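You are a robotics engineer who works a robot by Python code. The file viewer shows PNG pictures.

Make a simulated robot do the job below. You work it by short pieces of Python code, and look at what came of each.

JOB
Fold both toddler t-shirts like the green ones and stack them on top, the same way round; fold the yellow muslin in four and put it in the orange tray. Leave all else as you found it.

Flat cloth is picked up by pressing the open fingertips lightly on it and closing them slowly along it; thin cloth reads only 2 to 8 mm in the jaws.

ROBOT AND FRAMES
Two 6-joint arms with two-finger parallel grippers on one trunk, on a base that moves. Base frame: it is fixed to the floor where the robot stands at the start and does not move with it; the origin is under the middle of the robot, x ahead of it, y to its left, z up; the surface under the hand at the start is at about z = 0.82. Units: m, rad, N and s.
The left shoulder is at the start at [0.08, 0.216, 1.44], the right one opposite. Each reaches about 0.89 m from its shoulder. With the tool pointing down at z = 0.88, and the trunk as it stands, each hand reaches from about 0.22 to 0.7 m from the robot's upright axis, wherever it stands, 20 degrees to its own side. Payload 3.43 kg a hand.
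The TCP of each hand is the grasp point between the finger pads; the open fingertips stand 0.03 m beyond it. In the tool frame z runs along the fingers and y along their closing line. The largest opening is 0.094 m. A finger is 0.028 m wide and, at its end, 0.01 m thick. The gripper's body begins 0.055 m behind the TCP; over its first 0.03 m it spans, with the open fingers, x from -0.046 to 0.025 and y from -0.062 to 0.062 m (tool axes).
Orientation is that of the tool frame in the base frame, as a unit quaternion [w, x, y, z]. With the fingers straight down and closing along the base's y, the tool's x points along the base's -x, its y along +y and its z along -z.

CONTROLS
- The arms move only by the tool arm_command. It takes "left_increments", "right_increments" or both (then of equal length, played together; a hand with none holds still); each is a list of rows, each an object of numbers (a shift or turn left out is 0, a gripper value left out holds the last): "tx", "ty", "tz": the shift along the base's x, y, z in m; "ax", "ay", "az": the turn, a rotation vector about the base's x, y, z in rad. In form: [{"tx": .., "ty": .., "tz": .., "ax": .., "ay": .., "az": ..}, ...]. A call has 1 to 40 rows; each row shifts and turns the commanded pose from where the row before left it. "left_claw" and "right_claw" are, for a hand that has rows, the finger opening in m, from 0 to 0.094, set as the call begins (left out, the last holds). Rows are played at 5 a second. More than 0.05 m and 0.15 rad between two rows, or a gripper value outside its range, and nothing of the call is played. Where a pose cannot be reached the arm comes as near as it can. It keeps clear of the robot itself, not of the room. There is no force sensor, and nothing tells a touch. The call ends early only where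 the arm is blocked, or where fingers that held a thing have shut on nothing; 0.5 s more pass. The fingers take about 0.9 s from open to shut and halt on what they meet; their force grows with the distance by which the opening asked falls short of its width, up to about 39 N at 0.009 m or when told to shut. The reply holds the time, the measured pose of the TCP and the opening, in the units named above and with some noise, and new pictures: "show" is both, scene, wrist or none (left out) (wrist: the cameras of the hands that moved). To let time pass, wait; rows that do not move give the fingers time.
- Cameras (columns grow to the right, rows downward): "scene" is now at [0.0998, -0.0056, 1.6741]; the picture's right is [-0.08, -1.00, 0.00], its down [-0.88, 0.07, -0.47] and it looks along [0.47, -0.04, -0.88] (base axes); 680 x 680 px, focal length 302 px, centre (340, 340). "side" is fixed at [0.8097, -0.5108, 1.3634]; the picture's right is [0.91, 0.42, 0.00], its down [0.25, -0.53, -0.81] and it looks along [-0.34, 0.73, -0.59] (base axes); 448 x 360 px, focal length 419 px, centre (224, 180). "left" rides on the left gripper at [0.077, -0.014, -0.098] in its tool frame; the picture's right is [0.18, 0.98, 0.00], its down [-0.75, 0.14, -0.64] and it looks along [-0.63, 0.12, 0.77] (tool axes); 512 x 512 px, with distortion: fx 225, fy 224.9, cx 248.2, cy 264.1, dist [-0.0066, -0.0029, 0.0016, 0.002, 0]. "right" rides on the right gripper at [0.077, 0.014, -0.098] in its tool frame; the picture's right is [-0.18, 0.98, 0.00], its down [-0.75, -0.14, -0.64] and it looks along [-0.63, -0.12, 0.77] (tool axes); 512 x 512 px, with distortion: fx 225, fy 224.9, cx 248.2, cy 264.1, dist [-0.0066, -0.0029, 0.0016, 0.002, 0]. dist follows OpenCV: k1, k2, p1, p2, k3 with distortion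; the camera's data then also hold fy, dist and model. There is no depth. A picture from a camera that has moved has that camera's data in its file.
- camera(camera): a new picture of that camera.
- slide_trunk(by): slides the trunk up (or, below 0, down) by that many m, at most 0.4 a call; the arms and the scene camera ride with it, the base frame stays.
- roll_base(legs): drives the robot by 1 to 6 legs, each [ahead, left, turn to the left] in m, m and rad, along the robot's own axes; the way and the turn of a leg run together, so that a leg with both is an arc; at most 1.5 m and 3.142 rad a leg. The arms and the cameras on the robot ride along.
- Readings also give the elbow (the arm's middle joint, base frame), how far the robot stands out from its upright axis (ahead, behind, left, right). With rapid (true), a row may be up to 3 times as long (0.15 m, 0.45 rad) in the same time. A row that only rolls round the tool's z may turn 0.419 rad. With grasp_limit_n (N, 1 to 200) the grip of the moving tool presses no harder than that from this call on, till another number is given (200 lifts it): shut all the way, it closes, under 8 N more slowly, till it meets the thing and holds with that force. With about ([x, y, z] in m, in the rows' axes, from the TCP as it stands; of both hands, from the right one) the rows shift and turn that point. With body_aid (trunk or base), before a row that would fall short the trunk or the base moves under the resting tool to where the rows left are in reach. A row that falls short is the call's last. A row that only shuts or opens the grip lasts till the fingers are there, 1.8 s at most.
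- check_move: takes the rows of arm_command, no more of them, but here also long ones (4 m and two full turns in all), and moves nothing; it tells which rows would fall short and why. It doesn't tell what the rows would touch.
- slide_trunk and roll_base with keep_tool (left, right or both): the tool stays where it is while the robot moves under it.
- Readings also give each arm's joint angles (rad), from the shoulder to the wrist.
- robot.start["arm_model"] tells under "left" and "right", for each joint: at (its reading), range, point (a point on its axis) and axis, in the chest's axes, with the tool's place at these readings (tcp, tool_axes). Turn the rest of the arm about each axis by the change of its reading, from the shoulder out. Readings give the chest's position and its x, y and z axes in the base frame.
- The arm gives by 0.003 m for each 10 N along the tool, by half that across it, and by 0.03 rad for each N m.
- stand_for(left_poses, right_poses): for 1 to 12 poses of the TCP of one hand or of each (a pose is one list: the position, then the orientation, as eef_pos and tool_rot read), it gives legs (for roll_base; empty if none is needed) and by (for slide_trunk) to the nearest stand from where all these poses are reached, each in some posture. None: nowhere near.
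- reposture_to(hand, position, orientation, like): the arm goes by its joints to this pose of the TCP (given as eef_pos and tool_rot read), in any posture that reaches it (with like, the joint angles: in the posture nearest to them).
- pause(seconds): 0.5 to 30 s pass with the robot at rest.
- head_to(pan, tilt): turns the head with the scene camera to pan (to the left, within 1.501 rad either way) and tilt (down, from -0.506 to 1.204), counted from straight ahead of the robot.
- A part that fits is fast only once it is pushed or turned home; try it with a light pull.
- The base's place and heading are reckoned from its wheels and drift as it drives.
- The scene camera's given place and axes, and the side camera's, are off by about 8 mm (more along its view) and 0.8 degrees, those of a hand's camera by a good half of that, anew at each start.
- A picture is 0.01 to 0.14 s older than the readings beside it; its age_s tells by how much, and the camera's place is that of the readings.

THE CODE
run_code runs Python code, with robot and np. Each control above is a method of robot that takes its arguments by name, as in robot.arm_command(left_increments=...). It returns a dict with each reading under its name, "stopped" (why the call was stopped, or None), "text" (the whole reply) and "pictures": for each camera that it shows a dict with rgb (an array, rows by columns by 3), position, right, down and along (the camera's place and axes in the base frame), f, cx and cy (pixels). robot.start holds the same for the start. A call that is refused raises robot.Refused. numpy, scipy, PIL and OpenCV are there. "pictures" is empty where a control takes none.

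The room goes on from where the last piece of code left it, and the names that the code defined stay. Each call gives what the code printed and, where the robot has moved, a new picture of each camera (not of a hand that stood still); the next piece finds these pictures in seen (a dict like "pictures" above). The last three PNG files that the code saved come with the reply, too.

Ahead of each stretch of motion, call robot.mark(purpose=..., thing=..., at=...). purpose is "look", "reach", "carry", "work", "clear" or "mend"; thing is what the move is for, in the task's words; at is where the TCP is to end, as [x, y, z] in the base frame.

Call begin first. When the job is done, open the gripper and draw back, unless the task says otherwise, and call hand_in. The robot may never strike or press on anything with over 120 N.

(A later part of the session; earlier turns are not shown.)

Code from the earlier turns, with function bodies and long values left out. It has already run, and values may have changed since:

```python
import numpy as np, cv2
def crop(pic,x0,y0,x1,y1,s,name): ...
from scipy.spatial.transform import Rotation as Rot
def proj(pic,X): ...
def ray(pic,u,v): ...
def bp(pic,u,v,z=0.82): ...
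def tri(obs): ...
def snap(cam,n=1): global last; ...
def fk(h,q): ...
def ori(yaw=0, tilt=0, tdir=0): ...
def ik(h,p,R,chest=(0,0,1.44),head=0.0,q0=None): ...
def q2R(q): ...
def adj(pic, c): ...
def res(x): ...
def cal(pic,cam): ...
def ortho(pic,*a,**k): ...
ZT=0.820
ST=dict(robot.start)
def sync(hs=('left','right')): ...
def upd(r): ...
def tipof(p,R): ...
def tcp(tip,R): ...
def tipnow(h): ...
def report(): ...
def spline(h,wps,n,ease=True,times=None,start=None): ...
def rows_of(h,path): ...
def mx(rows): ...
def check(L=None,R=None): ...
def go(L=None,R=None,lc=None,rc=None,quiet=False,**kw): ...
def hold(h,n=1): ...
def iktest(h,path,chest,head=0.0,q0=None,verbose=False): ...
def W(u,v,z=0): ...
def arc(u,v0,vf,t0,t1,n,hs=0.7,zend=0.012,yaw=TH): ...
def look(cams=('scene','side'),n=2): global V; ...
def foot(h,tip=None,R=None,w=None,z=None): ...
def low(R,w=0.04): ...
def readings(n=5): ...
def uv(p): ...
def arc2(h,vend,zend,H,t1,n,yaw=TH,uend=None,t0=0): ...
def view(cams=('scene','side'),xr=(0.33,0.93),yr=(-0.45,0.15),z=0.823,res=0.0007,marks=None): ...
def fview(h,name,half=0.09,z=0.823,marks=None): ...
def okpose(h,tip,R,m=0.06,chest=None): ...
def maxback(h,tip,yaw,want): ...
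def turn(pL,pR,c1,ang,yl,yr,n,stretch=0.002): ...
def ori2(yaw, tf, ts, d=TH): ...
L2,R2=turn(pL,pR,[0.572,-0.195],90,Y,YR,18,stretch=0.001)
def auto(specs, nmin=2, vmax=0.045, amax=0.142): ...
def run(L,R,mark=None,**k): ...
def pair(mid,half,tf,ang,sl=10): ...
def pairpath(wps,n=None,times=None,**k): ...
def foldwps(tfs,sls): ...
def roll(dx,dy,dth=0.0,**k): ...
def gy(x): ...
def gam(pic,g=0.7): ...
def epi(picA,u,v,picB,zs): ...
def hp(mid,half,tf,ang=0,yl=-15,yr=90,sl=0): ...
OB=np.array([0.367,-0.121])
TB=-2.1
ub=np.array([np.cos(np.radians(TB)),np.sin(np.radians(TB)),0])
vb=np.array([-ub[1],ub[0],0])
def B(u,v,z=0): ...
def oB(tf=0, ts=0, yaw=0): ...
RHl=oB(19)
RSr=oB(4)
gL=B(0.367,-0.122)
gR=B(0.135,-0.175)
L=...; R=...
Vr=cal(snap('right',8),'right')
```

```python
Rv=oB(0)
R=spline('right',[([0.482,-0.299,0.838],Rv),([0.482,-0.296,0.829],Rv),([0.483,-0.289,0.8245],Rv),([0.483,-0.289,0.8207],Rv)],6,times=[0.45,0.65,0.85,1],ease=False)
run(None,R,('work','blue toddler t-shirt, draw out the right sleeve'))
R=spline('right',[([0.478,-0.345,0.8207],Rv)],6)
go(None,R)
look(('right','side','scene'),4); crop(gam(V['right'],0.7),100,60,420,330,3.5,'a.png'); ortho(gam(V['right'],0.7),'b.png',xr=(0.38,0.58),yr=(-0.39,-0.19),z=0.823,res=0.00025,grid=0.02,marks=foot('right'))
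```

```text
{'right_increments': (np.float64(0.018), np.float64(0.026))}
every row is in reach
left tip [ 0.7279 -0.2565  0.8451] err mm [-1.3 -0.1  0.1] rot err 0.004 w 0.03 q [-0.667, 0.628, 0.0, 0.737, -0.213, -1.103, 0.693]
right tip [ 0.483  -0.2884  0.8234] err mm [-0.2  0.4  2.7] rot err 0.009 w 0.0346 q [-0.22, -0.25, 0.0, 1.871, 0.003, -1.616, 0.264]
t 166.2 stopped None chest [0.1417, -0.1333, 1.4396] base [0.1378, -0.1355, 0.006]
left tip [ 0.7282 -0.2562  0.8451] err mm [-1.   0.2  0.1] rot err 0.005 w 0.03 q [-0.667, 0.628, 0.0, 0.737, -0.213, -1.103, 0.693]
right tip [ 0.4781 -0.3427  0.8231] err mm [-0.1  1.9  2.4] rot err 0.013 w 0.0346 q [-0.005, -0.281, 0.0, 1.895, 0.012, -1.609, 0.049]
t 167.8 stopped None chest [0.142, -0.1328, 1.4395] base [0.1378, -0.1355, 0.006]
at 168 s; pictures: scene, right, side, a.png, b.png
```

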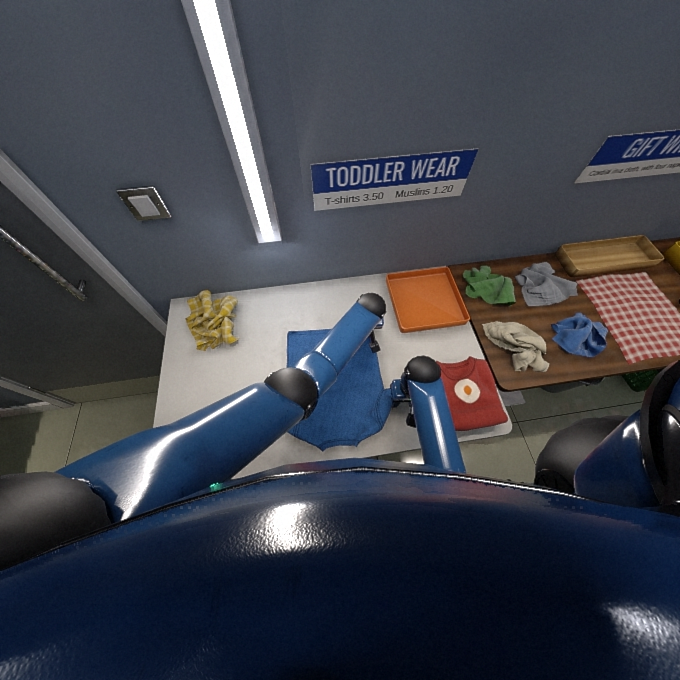

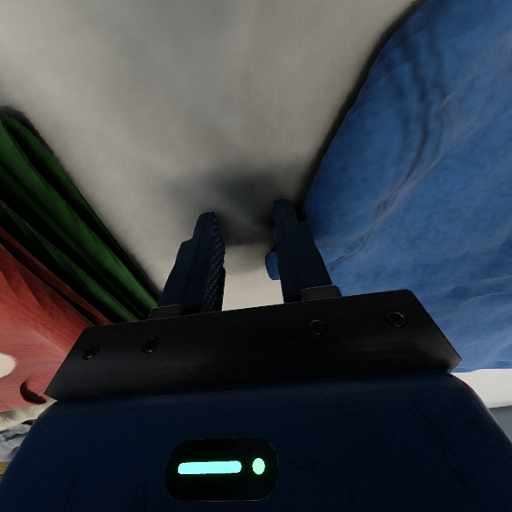

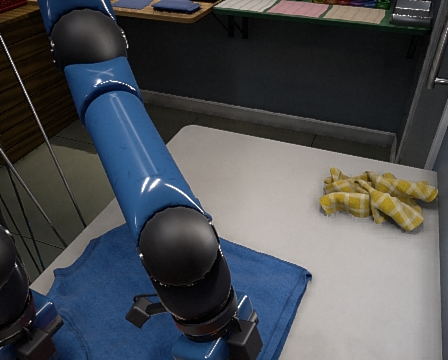

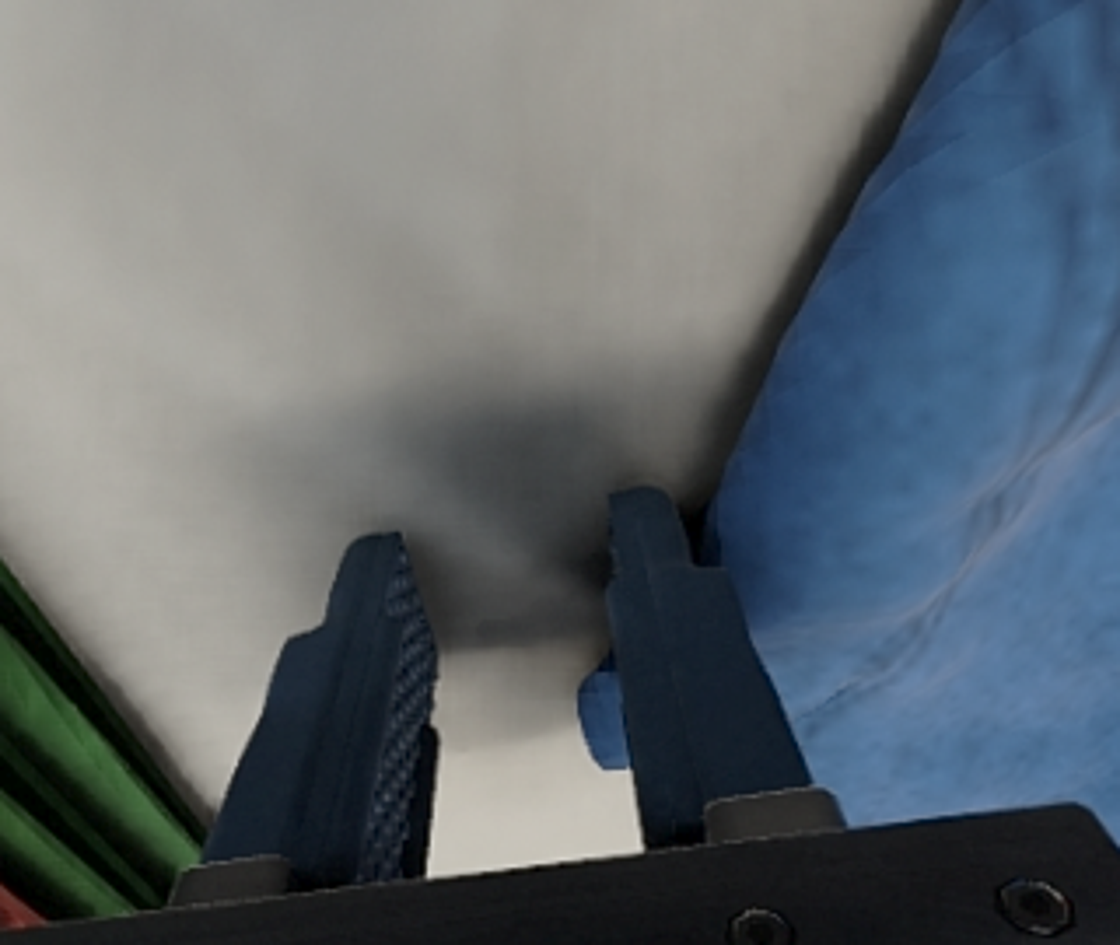

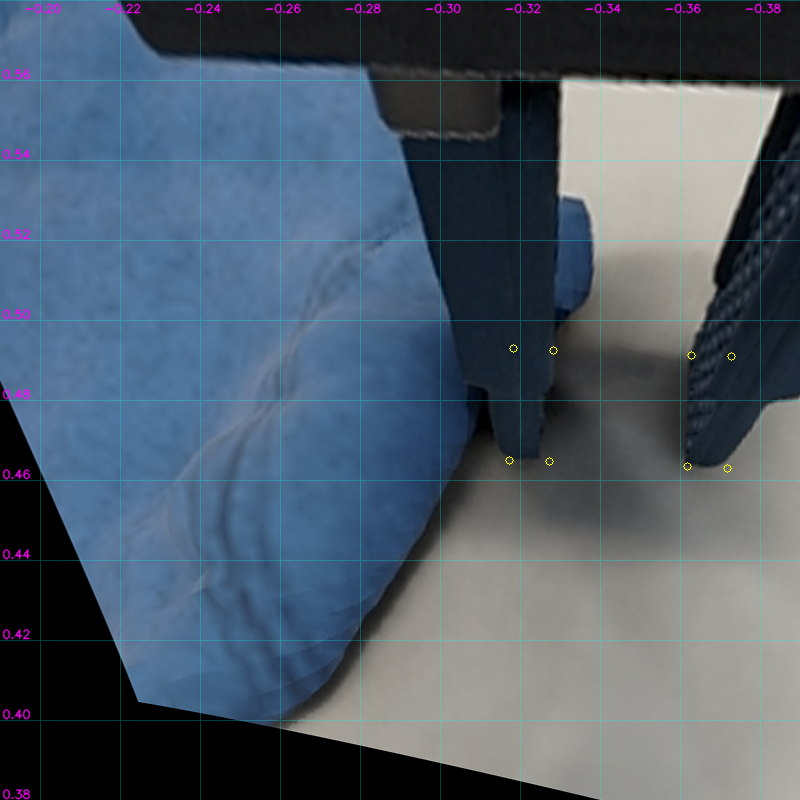

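```python
R=spline('right',[([0.476,-0.338,0.848],Rv),([0.468,-0.296,0.862],Rv)],5)
run(None,R,('mend','blue toddler t-shirt, right sleeve'),rc=0.044)
view(('scene','side','left','right'),yr=(-0.45,0.2)); fview('left','b.png'); fview('right','c.png',z=0.828)
```

```text
{'right_increments': (np.float64(0.018), np.float64(0.0))}
every row is in reach
left tip [ 0.7285 -0.2563  0.845 ] err mm [-0.7  0.1  0. ] rot err 0.005 w 0.03 q [-0.667, 0.628, 0.0, 0.737, -0.213, -1.103, 0.693]
right tip [ 0.4668 -0.2951  0.8624] err mm [-1.1  0.9  0.4] rot err 0.004 w 0.0437 q [-0.209, -0.293, 0.0, 2.03, 0.0, -1.738, 0.255]
t 172.4 stopped None chest [0.1425, -0.133, 1.4395] base [0.1378, -0.1355, 0.006]
at 172 s; pictures: scene, right, side, a.png, b.png, c.png
```

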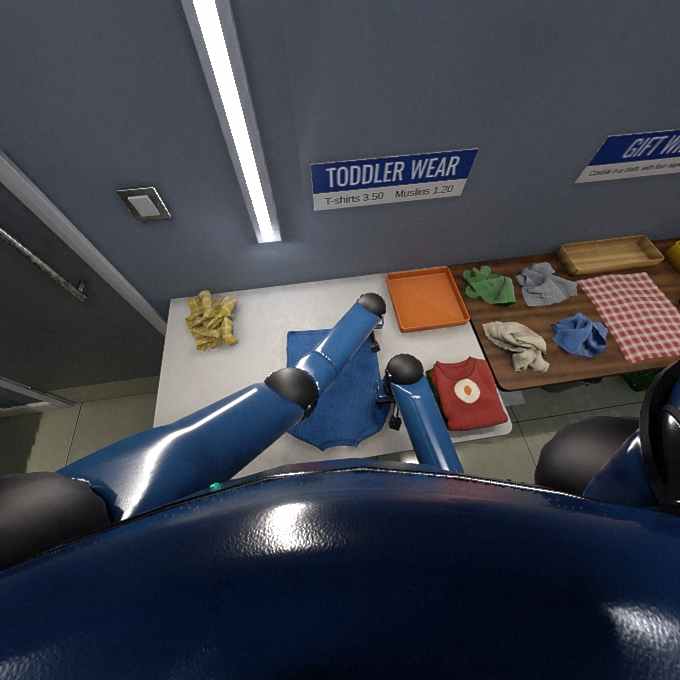

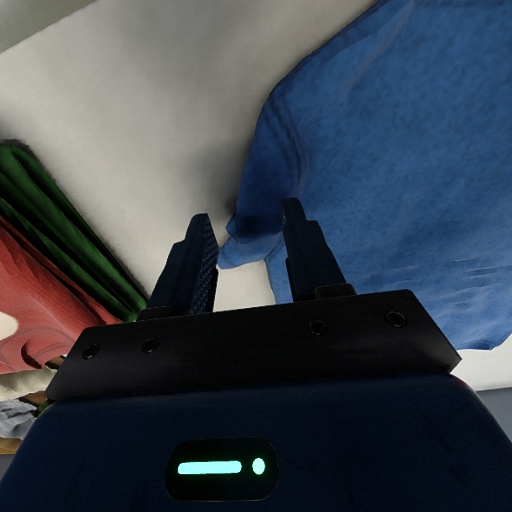

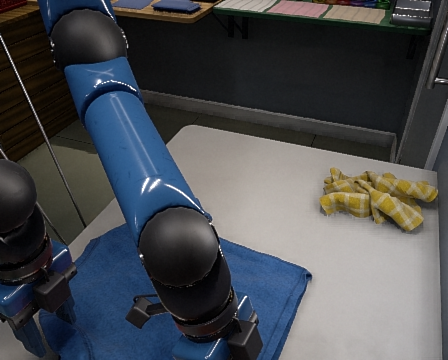

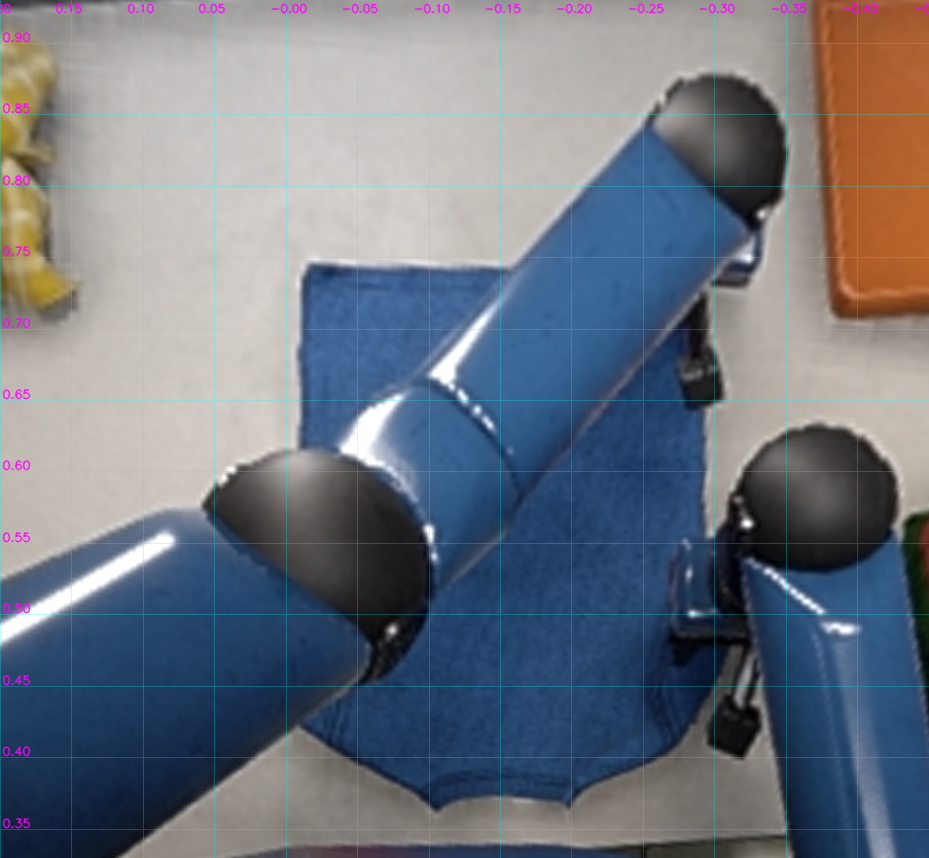

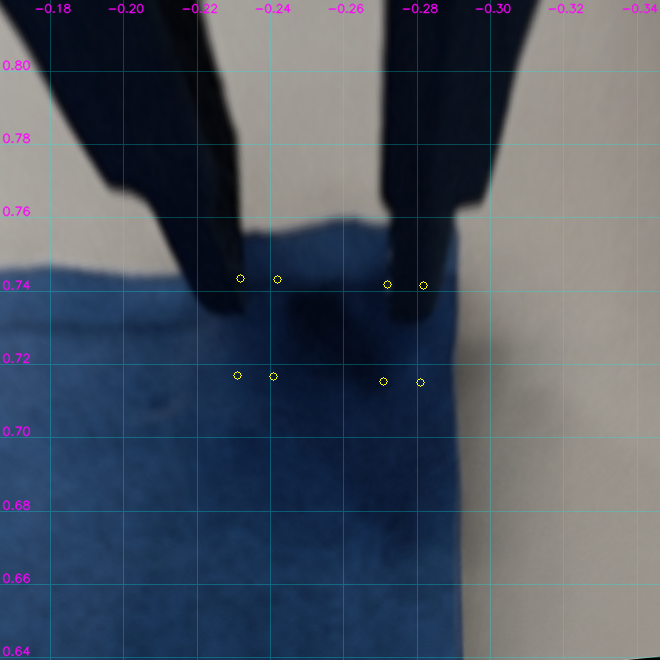

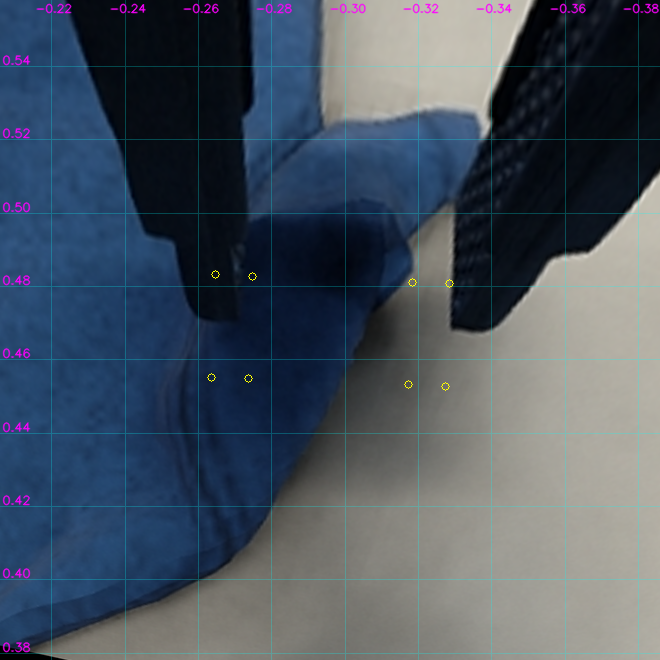

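```python
OB=np.array([0.3635,-0.1515]); TB=0.0
ub=np.array([1.,0,0]); vb=np.array([0,1.,0])
def links(h,q):
    p,R,pts=fk(h,q); c=np.array(ST['chest position'])
    sy=1 if h=='left' else -1
    segs=[(pts[1],pts[3],0.06),(pts[3],pts[4],0.05),(pts[4],pts[5],0.045),(pts[5],pts[5],0.052),(pts[5],p-0.085*R[:,2],0.04),(p-0.075*R[:,2]+0.04*R[:,1],p-0.075*R[:,2]-0.04*R[:,1],0.04),(p+R@[0.077,-sy*0.014,-0.098],)*2+(0.022,),(p-0.05*R[:,2],p+0.02*R[:,2],0.018)]
    return [(a+c,b+c,r) for a,b,r in segs]
def clear(L,R):
    ql=ST['left_joint angles']; qr=ST['right_joint angles']; out=[]; s=np.linspace(0,1,12)[:,None]
    n=len(L or R); L=L or hold('left',n); R=R or hold('right',n)
    for l,r in zip(L,R):
        ql,e1=ik('left',tcp(*l),l[1],ST['chest position'],0,ql); qr,e2=ik('right',tcp(*r),r[1],ST['chest position'],0,qr)
        out.append(min(np.linalg.norm((a+s*(b-a))[:,None]-(c+s*(d-c))[None],axis=2).min()-r1-r2 for a,b,r1 in links('left',ql) for c,d,r2 in links('right',qr)))
    return np.round(out,3)
RHl=oB(22)
gL=B(0.365,-0.121,0.0007+low(RHl)); gR=B(0.099,-0.1435,0.003)
L0=spline('left',[(gL+[0,0,0.008],RHl),(gL,RHl)],4); R0=spline('right',[(gR,Rv)],4)
L1=spline('left',[(gL+0.012*vb,RHl)],5,ease=False,start=L0[-1]); R1=spline('right',[(gR+0.014*vb,Rv)],5,ease=False,start=R0[-1])
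L2=spline('left',[(B(0.365,-0.104,0.018),oB(20,-10)),(B(0.365,-0.088,0.029),oB(16,-28)),(B(0.365,-0.062,0.023),oB(14,-48))],11,times=[0.3,0.62,1],start=L1[-1])
R2=spline('right',[(B(0.099,-0.12,0.026),oB(2,-4)),(B(0.099,-0.088,0.046),oB(3,-12)),(B(0.099,-0.047,0.030),oB(3,-22))],11,times=[0.3,0.62,1],start=R1[-1])
print(clear(L0+L1+L2,R0+R1+R2)); c=check(L0+L1+L2,R0+R1+R2)
```

```text
Traceback (most recent call last):
  File "code77", line 20, in <module>
    L2=spline('left',[(B(0.365,-0.104,0.018),oB(20,-10)),(B(0.365,-0.088,0.029),oB(16,-28)),(B(0.365,-0.062,0.023),oB(14,-48))],11,times=[0.3,0.62,1],start=L1[-1])
                                             ~~^^^^^^^^
  File "code72", line 7, in oB
    return Rot.from_rotvec(ub*np.radians(ts)).as_matrix()@ori(TB+yaw,tf,TB)
                                                          ~~~^^^^^^^^^^^^^^
  File "code4", line 17, in ori
    return Rot.from_rotvec(ax*np.radians(tilt)).as_matrix()@Rot.from_euler('z',yaw,degrees=True).as_matrix()@R0
           ~~~~~~~~~~~~~~~~~~~~~~~~~~~~~~~~~~~~~~~~~~~~~~~~~~~~~~~~~~~~~~~~~~~~~~~~~~~~~~~~~~~~~~~~~~~~~~~~~^~~
ValueError: setting an array element with a sequence. The requested array has an inhomogeneous shape after 3 dimensions. The detected shape was (4, 2, 3) + inhomogeneous part.
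at 172 s; pictures: none, as the robot has not moved
```

```python
_RD=np.array([[-1,0,0],[0,1,0],[0,0,-1.]])
def ori(yaw=0,tilt=0,tdir=0):
    d=np.radians(tdir); ax=np.array([np.sin(d),-np.cos(d),0])
    return Rot.from_rotvec(ax*np.radians(tilt)).as_matrix()@Rot.from_euler('z',yaw,degrees=True).as_matrix()@_RD
L2=spline('left',[(B(0.365,-0.104,0.018),oB(20,-10)),(B(0.365,-0.088,0.029),oB(16,-28)),(B(0.365,-0.062,0.023),oB(14,-48))],11,times=[0.3,0.62,1],start=L1[-1])
R2=spline('right',[(B(0.099,-0.12,0.026),oB(2,-4)),(B(0.099,-0.088,0.046),oB(3,-12)),(B(0.099,-0.047,0.030),oB(3,-22))],11,times=[0.3,0.62,1],start=R1[-1])
print(clear(L0+L1+L2,R0+R1+R2)); c=check(L0+L1+L2,R0+R1+R2)
```

```text
[0.045 0.039 0.037 0.038 0.038 0.037 0.036 0.035 0.034 0.037 0.04  0.043
 0.047 0.05  0.051 0.049 0.043 0.036 0.029 0.023]
{'left_increments': (np.float64(0.01), np.float64(0.115)), 'right_increments': (np.float64(0.016), np.float64(0.05))}
every row is in reach
at 172 s; pictures: scene, side
```

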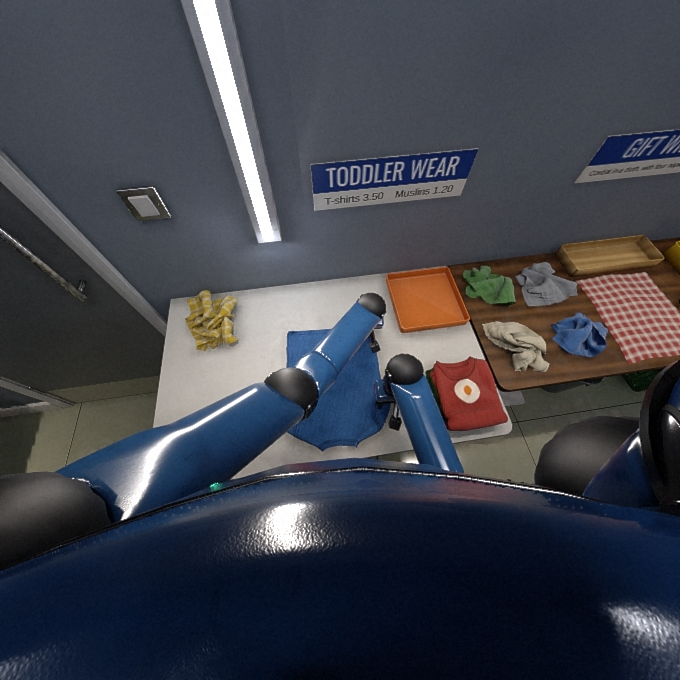

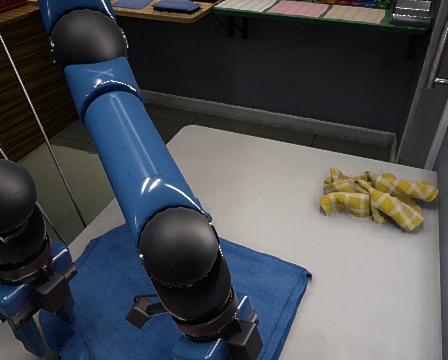

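```python
view(xr=(0.33,0.83),yr=(-0.40,0.10),marks=foot('left',*L0[-1],w=0.03)+foot('right',*R0[-1],w=0.035))
from PIL import Image
Image.fromarray(V['side']['rgb'].astype(np.uint8)).resize((896,720)).save('b.png')
fview('right','c.png',marks=foot('right',*R0[-1],w=0.035))
```

```text
at 172 s; pictures: a.png, b.png, c.png
```

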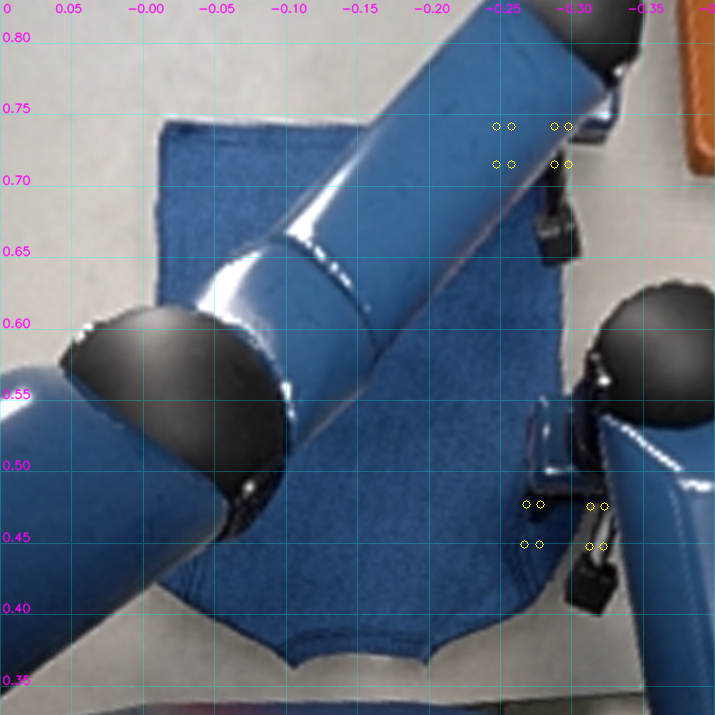

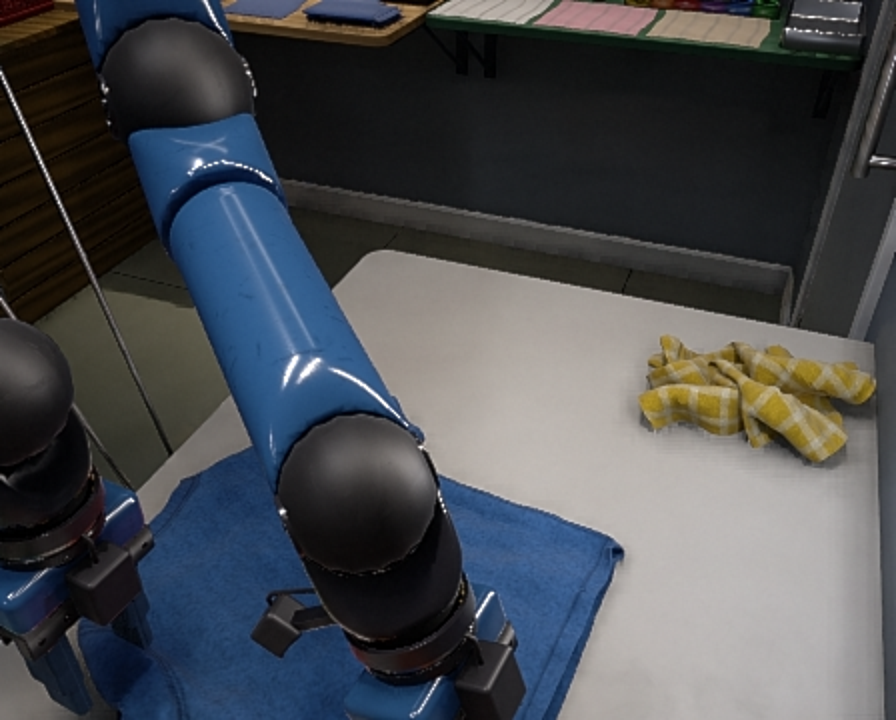

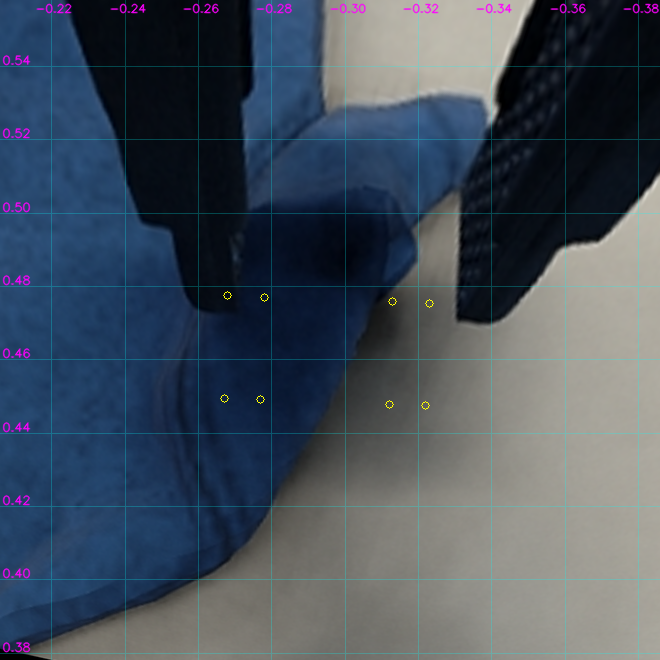

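```python
r=run(L0,R0,('reach','blue t-shirt, right edge'),lc=0.03,rc=0.035)
r=run(L1,R1,None,lc=0.0,rc=0.0)
fview('right','a.png'); fview('left','b.png')
```

```text
{'left_increments': (np.float64(0.009), np.float64(0.025)), 'right_increments': (np.float64(0.012), np.float64(0.0))}
every row is in reach
left tip [ 0.728  -0.2728  0.8273] err mm [-0.7 -0.2  1.3] rot err 0.006 w 0.03 q [-0.709, 0.7, 0.0, 0.529, -0.302, -0.948, 0.848]
right tip [ 0.462  -0.2943  0.8242] err mm [-0.4  0.6  1.2] rot err 0.003 w 0.0369 q [-0.216, -0.305, 0.0, 1.918, 0.002, -1.614, 0.26]
t 173.6 stopped None chest [0.142, -0.133, 1.4397] base [0.1378, -0.1355, 0.006]
{'left_increments': (np.float64(0.002), np.float64(0.0)), 'right_increments': (np.float64(0.003), np.float64(0.0))}
every row is in reach
left tip [ 0.7278 -0.2614  0.8273] err mm [-0.8 -0.7  1.3] rot err 0.007 w 0.0034 q [-0.691, 0.648, 0.0, 0.628, -0.284, -0.986, 0.81]
right tip [ 0.4619 -0.2808  0.8242] err mm [-0.8  0.3  1.2] rot err 0.006 w 0.0034 q [-0.274, -0.298, 0.0, 1.913, -0.002, -1.611, 0.316]
t 175.1 stopped None chest [0.1417, -0.1331, 1.4395] base [0.1378, -0.1355, 0.006]
at 175 s; pictures: scene, right, left, side, a.png, b.png
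```

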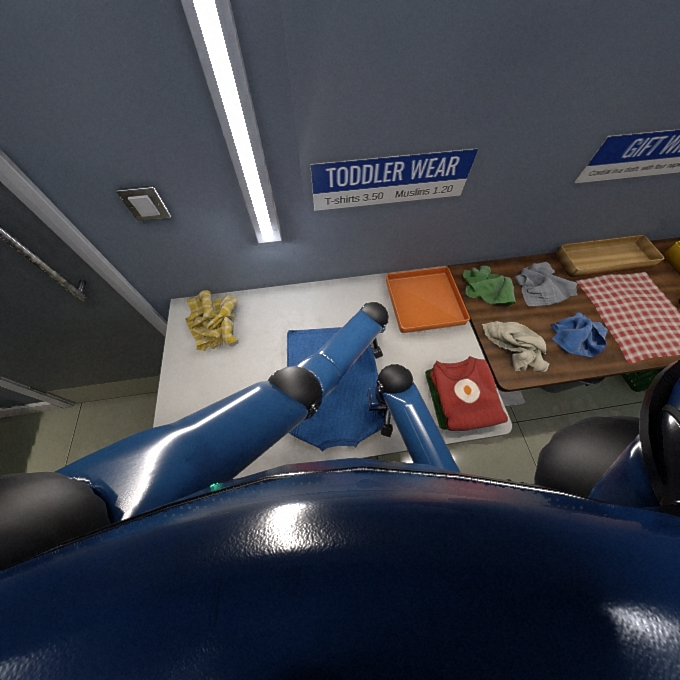

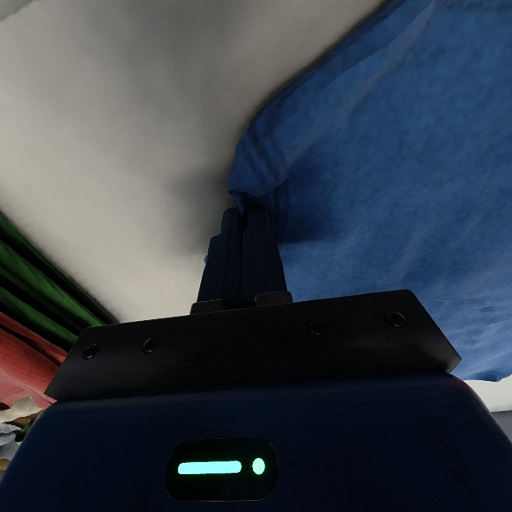

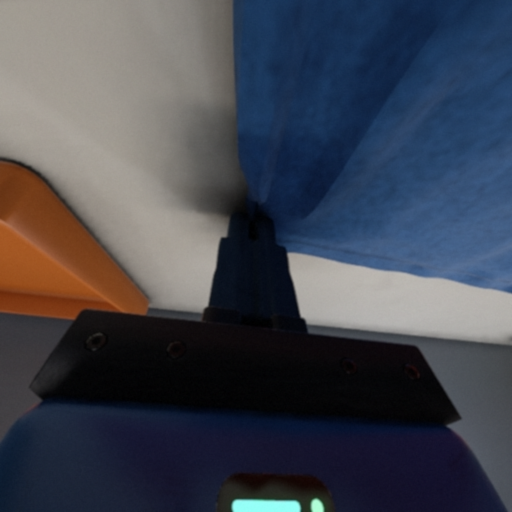

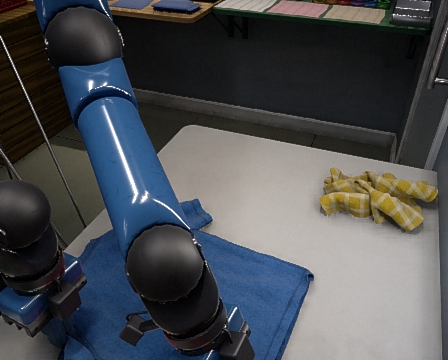

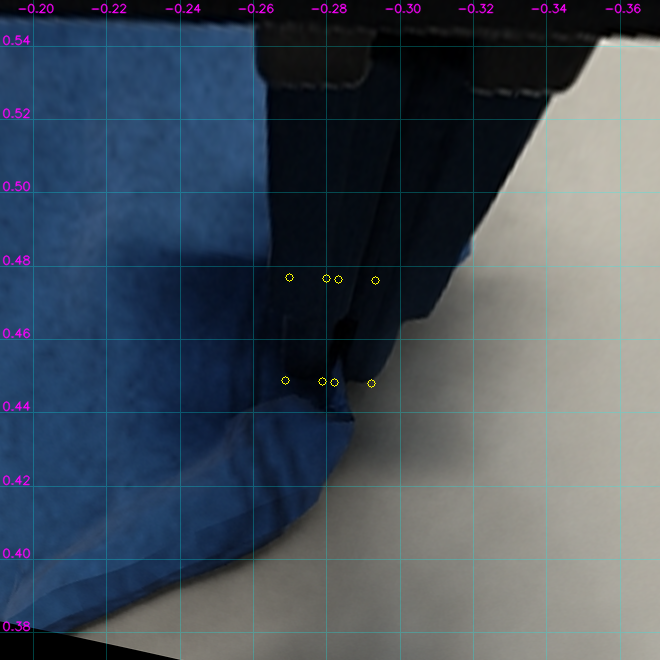

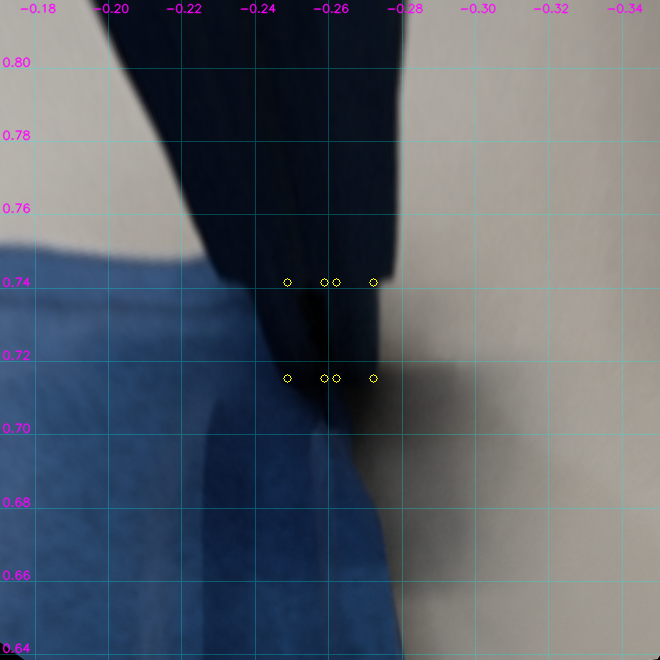

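```python
r=run(L2,R2,('work','blue t-shirt, fold right side in'))
view(xr=(0.33,0.83),yr=(-0.40,0.10))
fview('right','b.png',half=0.12); fview('left','c.png',half=0.12)
```

```text
{'left_increments': (np.float64(0.01), np.float64(0.115)), 'right_increments': (np.float64(0.016), np.float64(0.05))}
every row is in reach
left tip [ 0.7279 -0.2132  0.8432] err mm [-0.7  0.3  0.1] rot err 0.006 w 0.003 q [-0.279, 0.387, 0.0, 0.908, 0.894, -0.935, -0.035]
right tip [ 0.4618 -0.1981  0.8507] err mm [-0.6  0.4  0.7] rot err 0.003 w 0.0034 q [-0.805, -0.077, 0.0, 1.744, -0.314, -1.897, 0.733]
t 177.9 stopped None chest [0.1423, -0.1332, 1.4395] base [0.1378, -0.1355, 0.006]
at 178 s; pictures: scene, right, left, side, a.png, b.png, c.png
```

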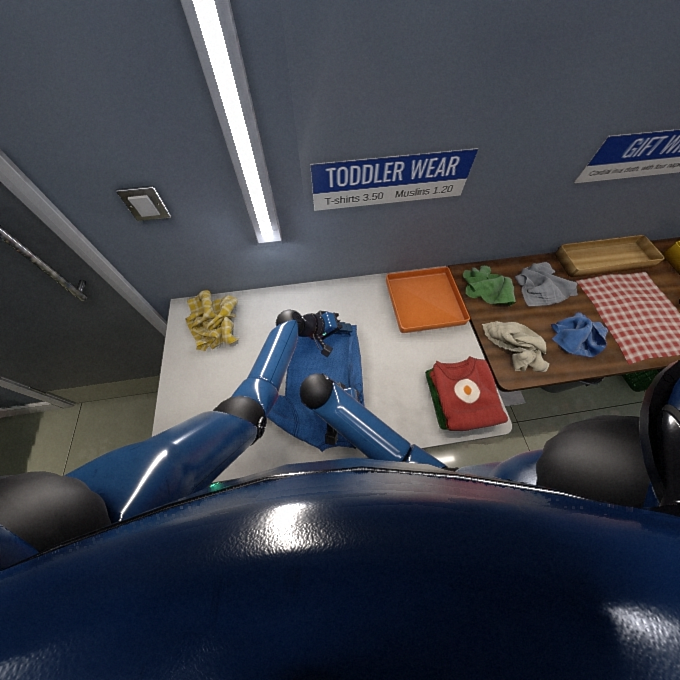

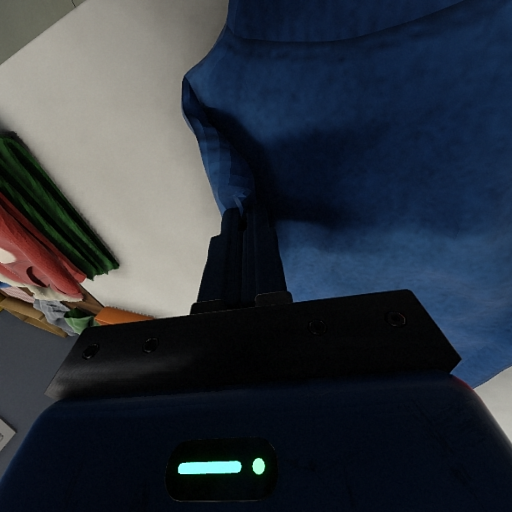

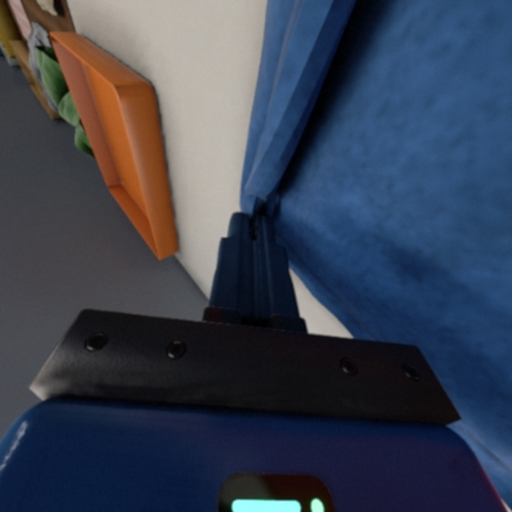

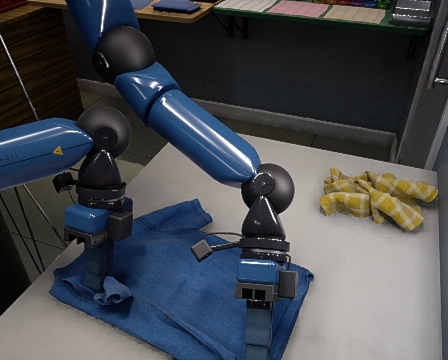

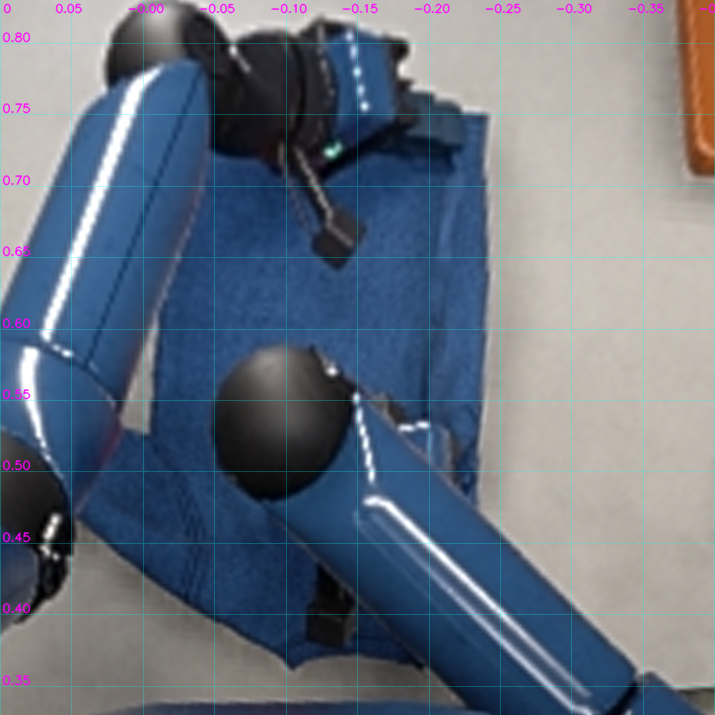

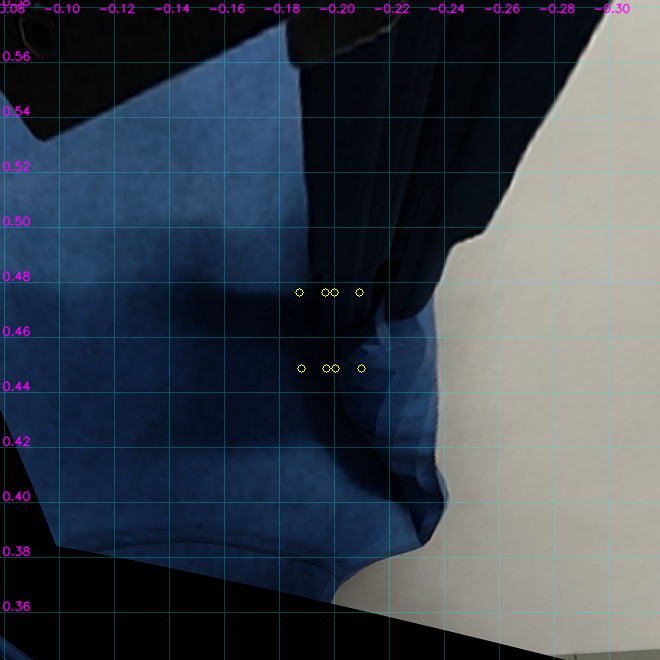

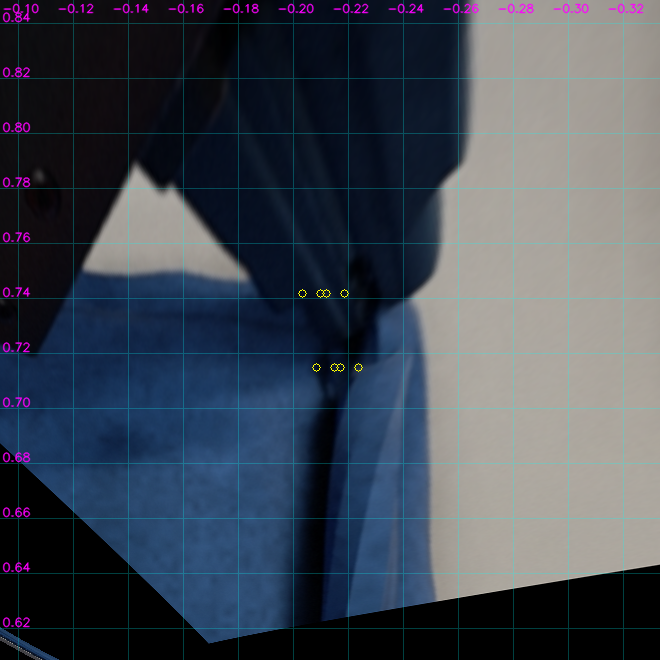

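```python
crop(V['side'],30,200,330,360,3,'a.png')
crop(V['scene'],300,300,400,460,6,'b.png')
```

```text
at 178 s; pictures: a.png, b.png
```

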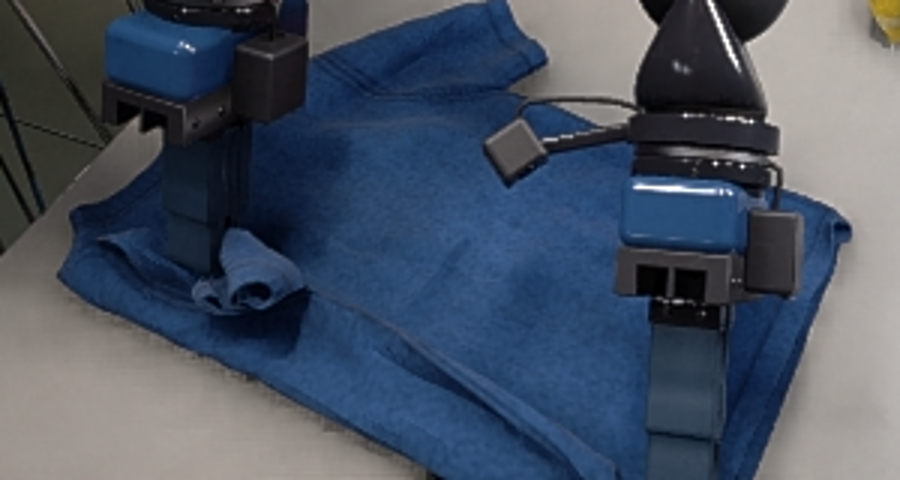

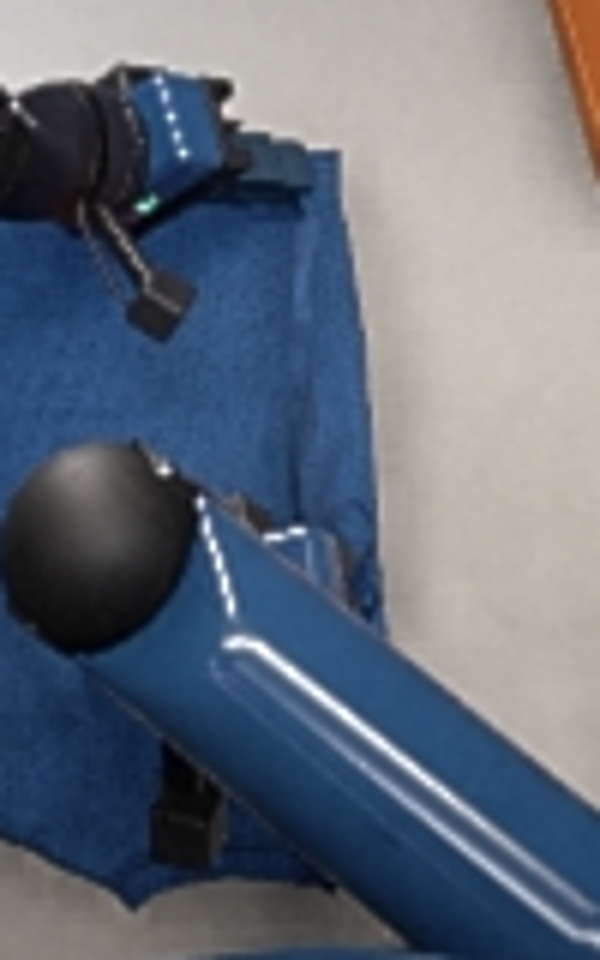

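```python
L,R=auto({'left':([(B(0.365,-0.050,0.022),oB(14,-48))],None),'right':([(B(0.099,-0.040,0.028),oB(3,-24))],None)},nmin=2)
r=run(L,R,('work','blue t-shirt, fold right side in'),quiet=True)
wl=[(B(0.365,-0.025,0.02),oB(14,-32)),(B(0.362,0.005,0.022),oB(14,-12)),(B(0.33,0.05,0.06),oB(14,0)),(B(0.22,0.17,0.08),oB(8,0))]
wr=[(B(0.099,-0.02,0.024),oB(3,-14)),(B(0.099,0.005,0.026),oB(2,-4)),(B(0.10,0.015,0.055),oB(0,0)),(B(0.115,-0.02,0.08),oB(0,0))]
L,R=auto({'left':(wl,[1,2,3,4.6]),'right':(wr,[1,2,3,4.6])},nmin=12)
print(len(L),clear(L,R))
r=run(L,R,('clear','blue t-shirt'),lc=0.024,rc=0.024)
view(xr=(0.33,0.83),yr=(-0.40,0.10))
fview('right','b.png',half=0.12,z=0.835); crop(V['side'],30,170,330,360,3,'c.png')
```

```text
{'left_increments': (np.float64(0.006), np.float64(0.0)), 'right_increments': (np.float64(0.004), np.float64(0.017))}
every row is in reach
14 [0.017 0.019 0.021 0.021 0.016 0.012 0.01  0.008 0.011 0.025 0.029 0.033
 0.052 0.062]
{'left_increments': (np.float64(0.033), np.float64(0.139)), 'right_increments': (np.float64(0.015), np.float64(0.07))}
every row is in reach
left tip [0.5833 0.0184 0.9002] err mm [-0.3 -0.   0.2] rot err 0.006 w 0.0239 q [-0.195, -0.047, 0.0, 1.915, -0.024, -1.724, 0.187]
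right tip [ 0.4782 -0.1709  0.9   ] err mm [-0.2  0.7  0. ] rot err 0.005 w 0.0243 q [-0.604, -0.11, 0.0, 1.984, 0.0, -1.878, 0.607]
t 182.2 stopped None chest [0.1425, -0.1332, 1.4395] base [0.1378, -0.1355, 0.006]
at 182 s; pictures: scene, right, left, side, a.png, b.png, c.png
```

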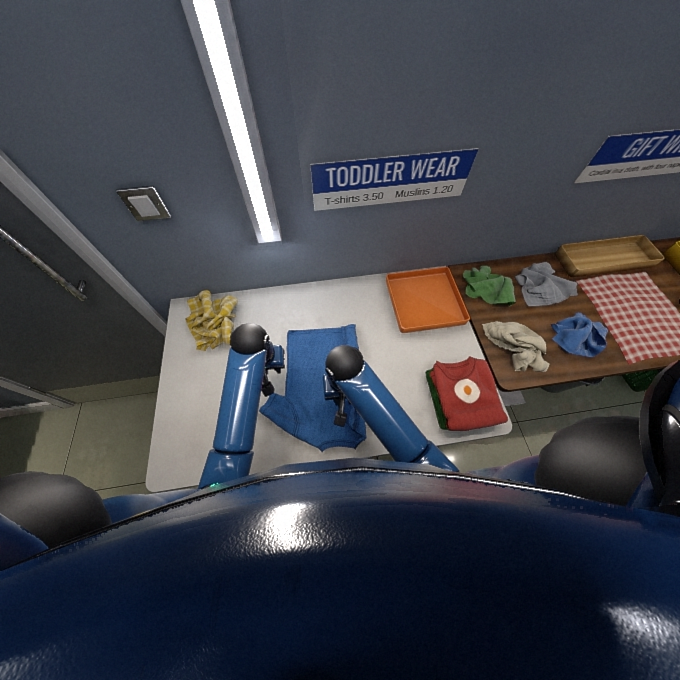

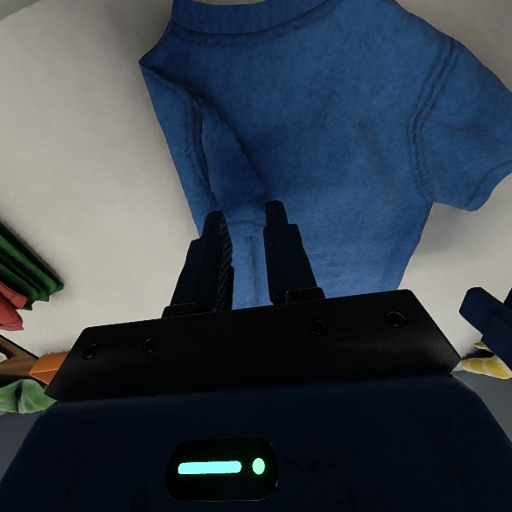

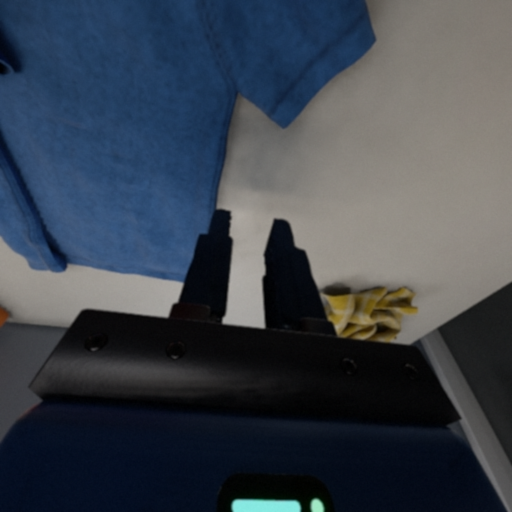

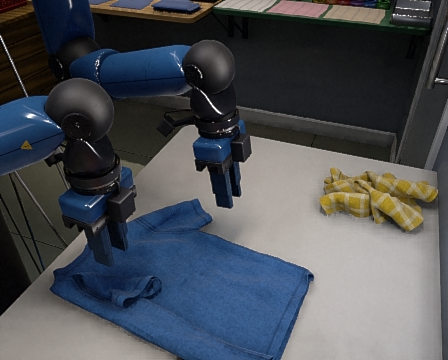

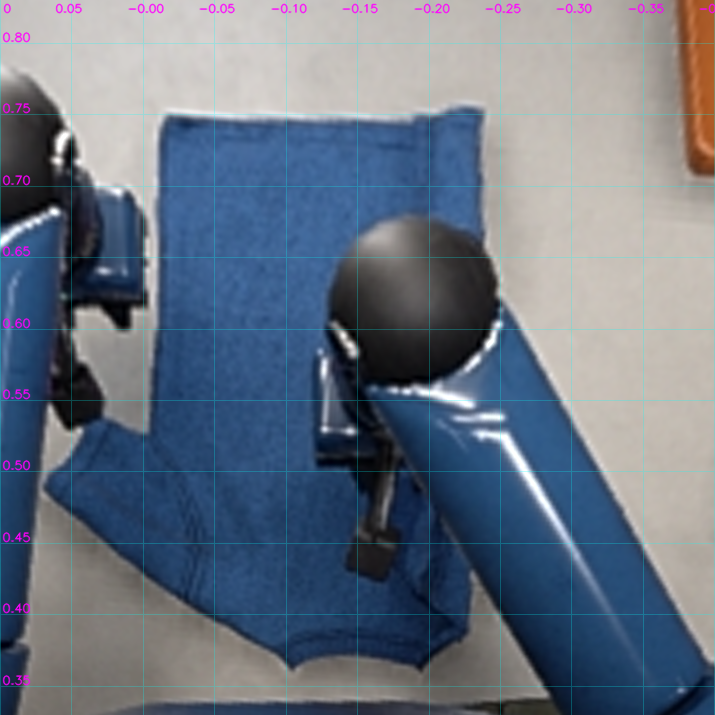

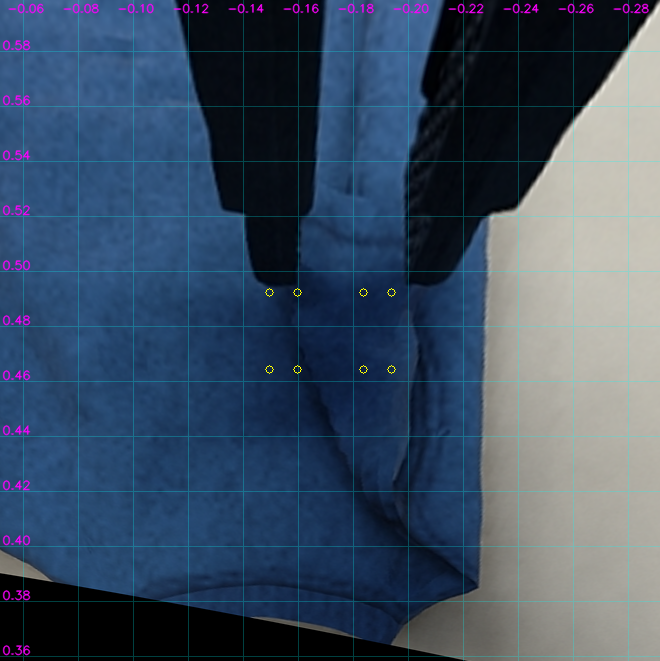

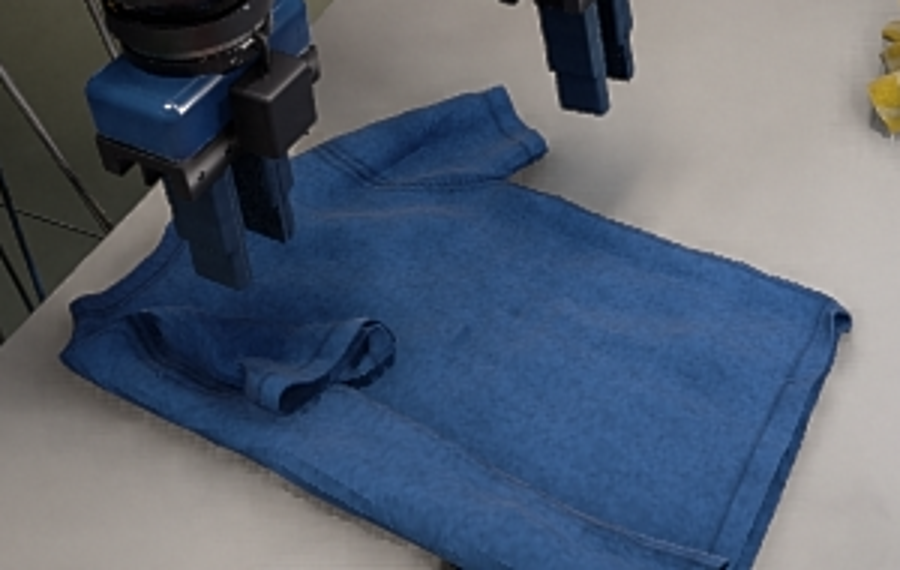

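```python
look(('scene','side','right','left'),3)
crop(gam(V['side']),70,255,180,325,8,'a.png')
crop(gam(V['right'],0.6),130,40,330,320,3,'b.png')
for uv in [(124.3,306.7),(117,296),(160,283),(155,278),(78,276)]:
    print(uv,[np.round(bp(V['side'],*uv,z),3).tolist() for z in (0.83,0.84,0.85)])
crop(gam(V['left'],0.6),0,0,120,160,5,'c.png')
```

```text
(124.3, 306.7) [[0.51, -0.214, 0.83], [0.515, -0.219, 0.84], [0.521, -0.225, 0.85]]
(117, 296) [[0.488, -0.202, 0.83], [0.494, -0.208, 0.84], [0.5, -0.214, 0.85]]
(160, 283) [[0.534, -0.152, 0.83], [0.539, -0.159, 0.84], [0.545, -0.166, 0.85]]
(155, 278) [[0.522, -0.147, 0.83], [0.527, -0.154, 0.84], [0.532, -0.161, 0.85]]
(78, 276) [[0.406, -0.196, 0.83], [0.414, -0.202, 0.84], [0.422, -0.208, 0.85]]
at 182 s; pictures: a.png, b.png, c.png
```

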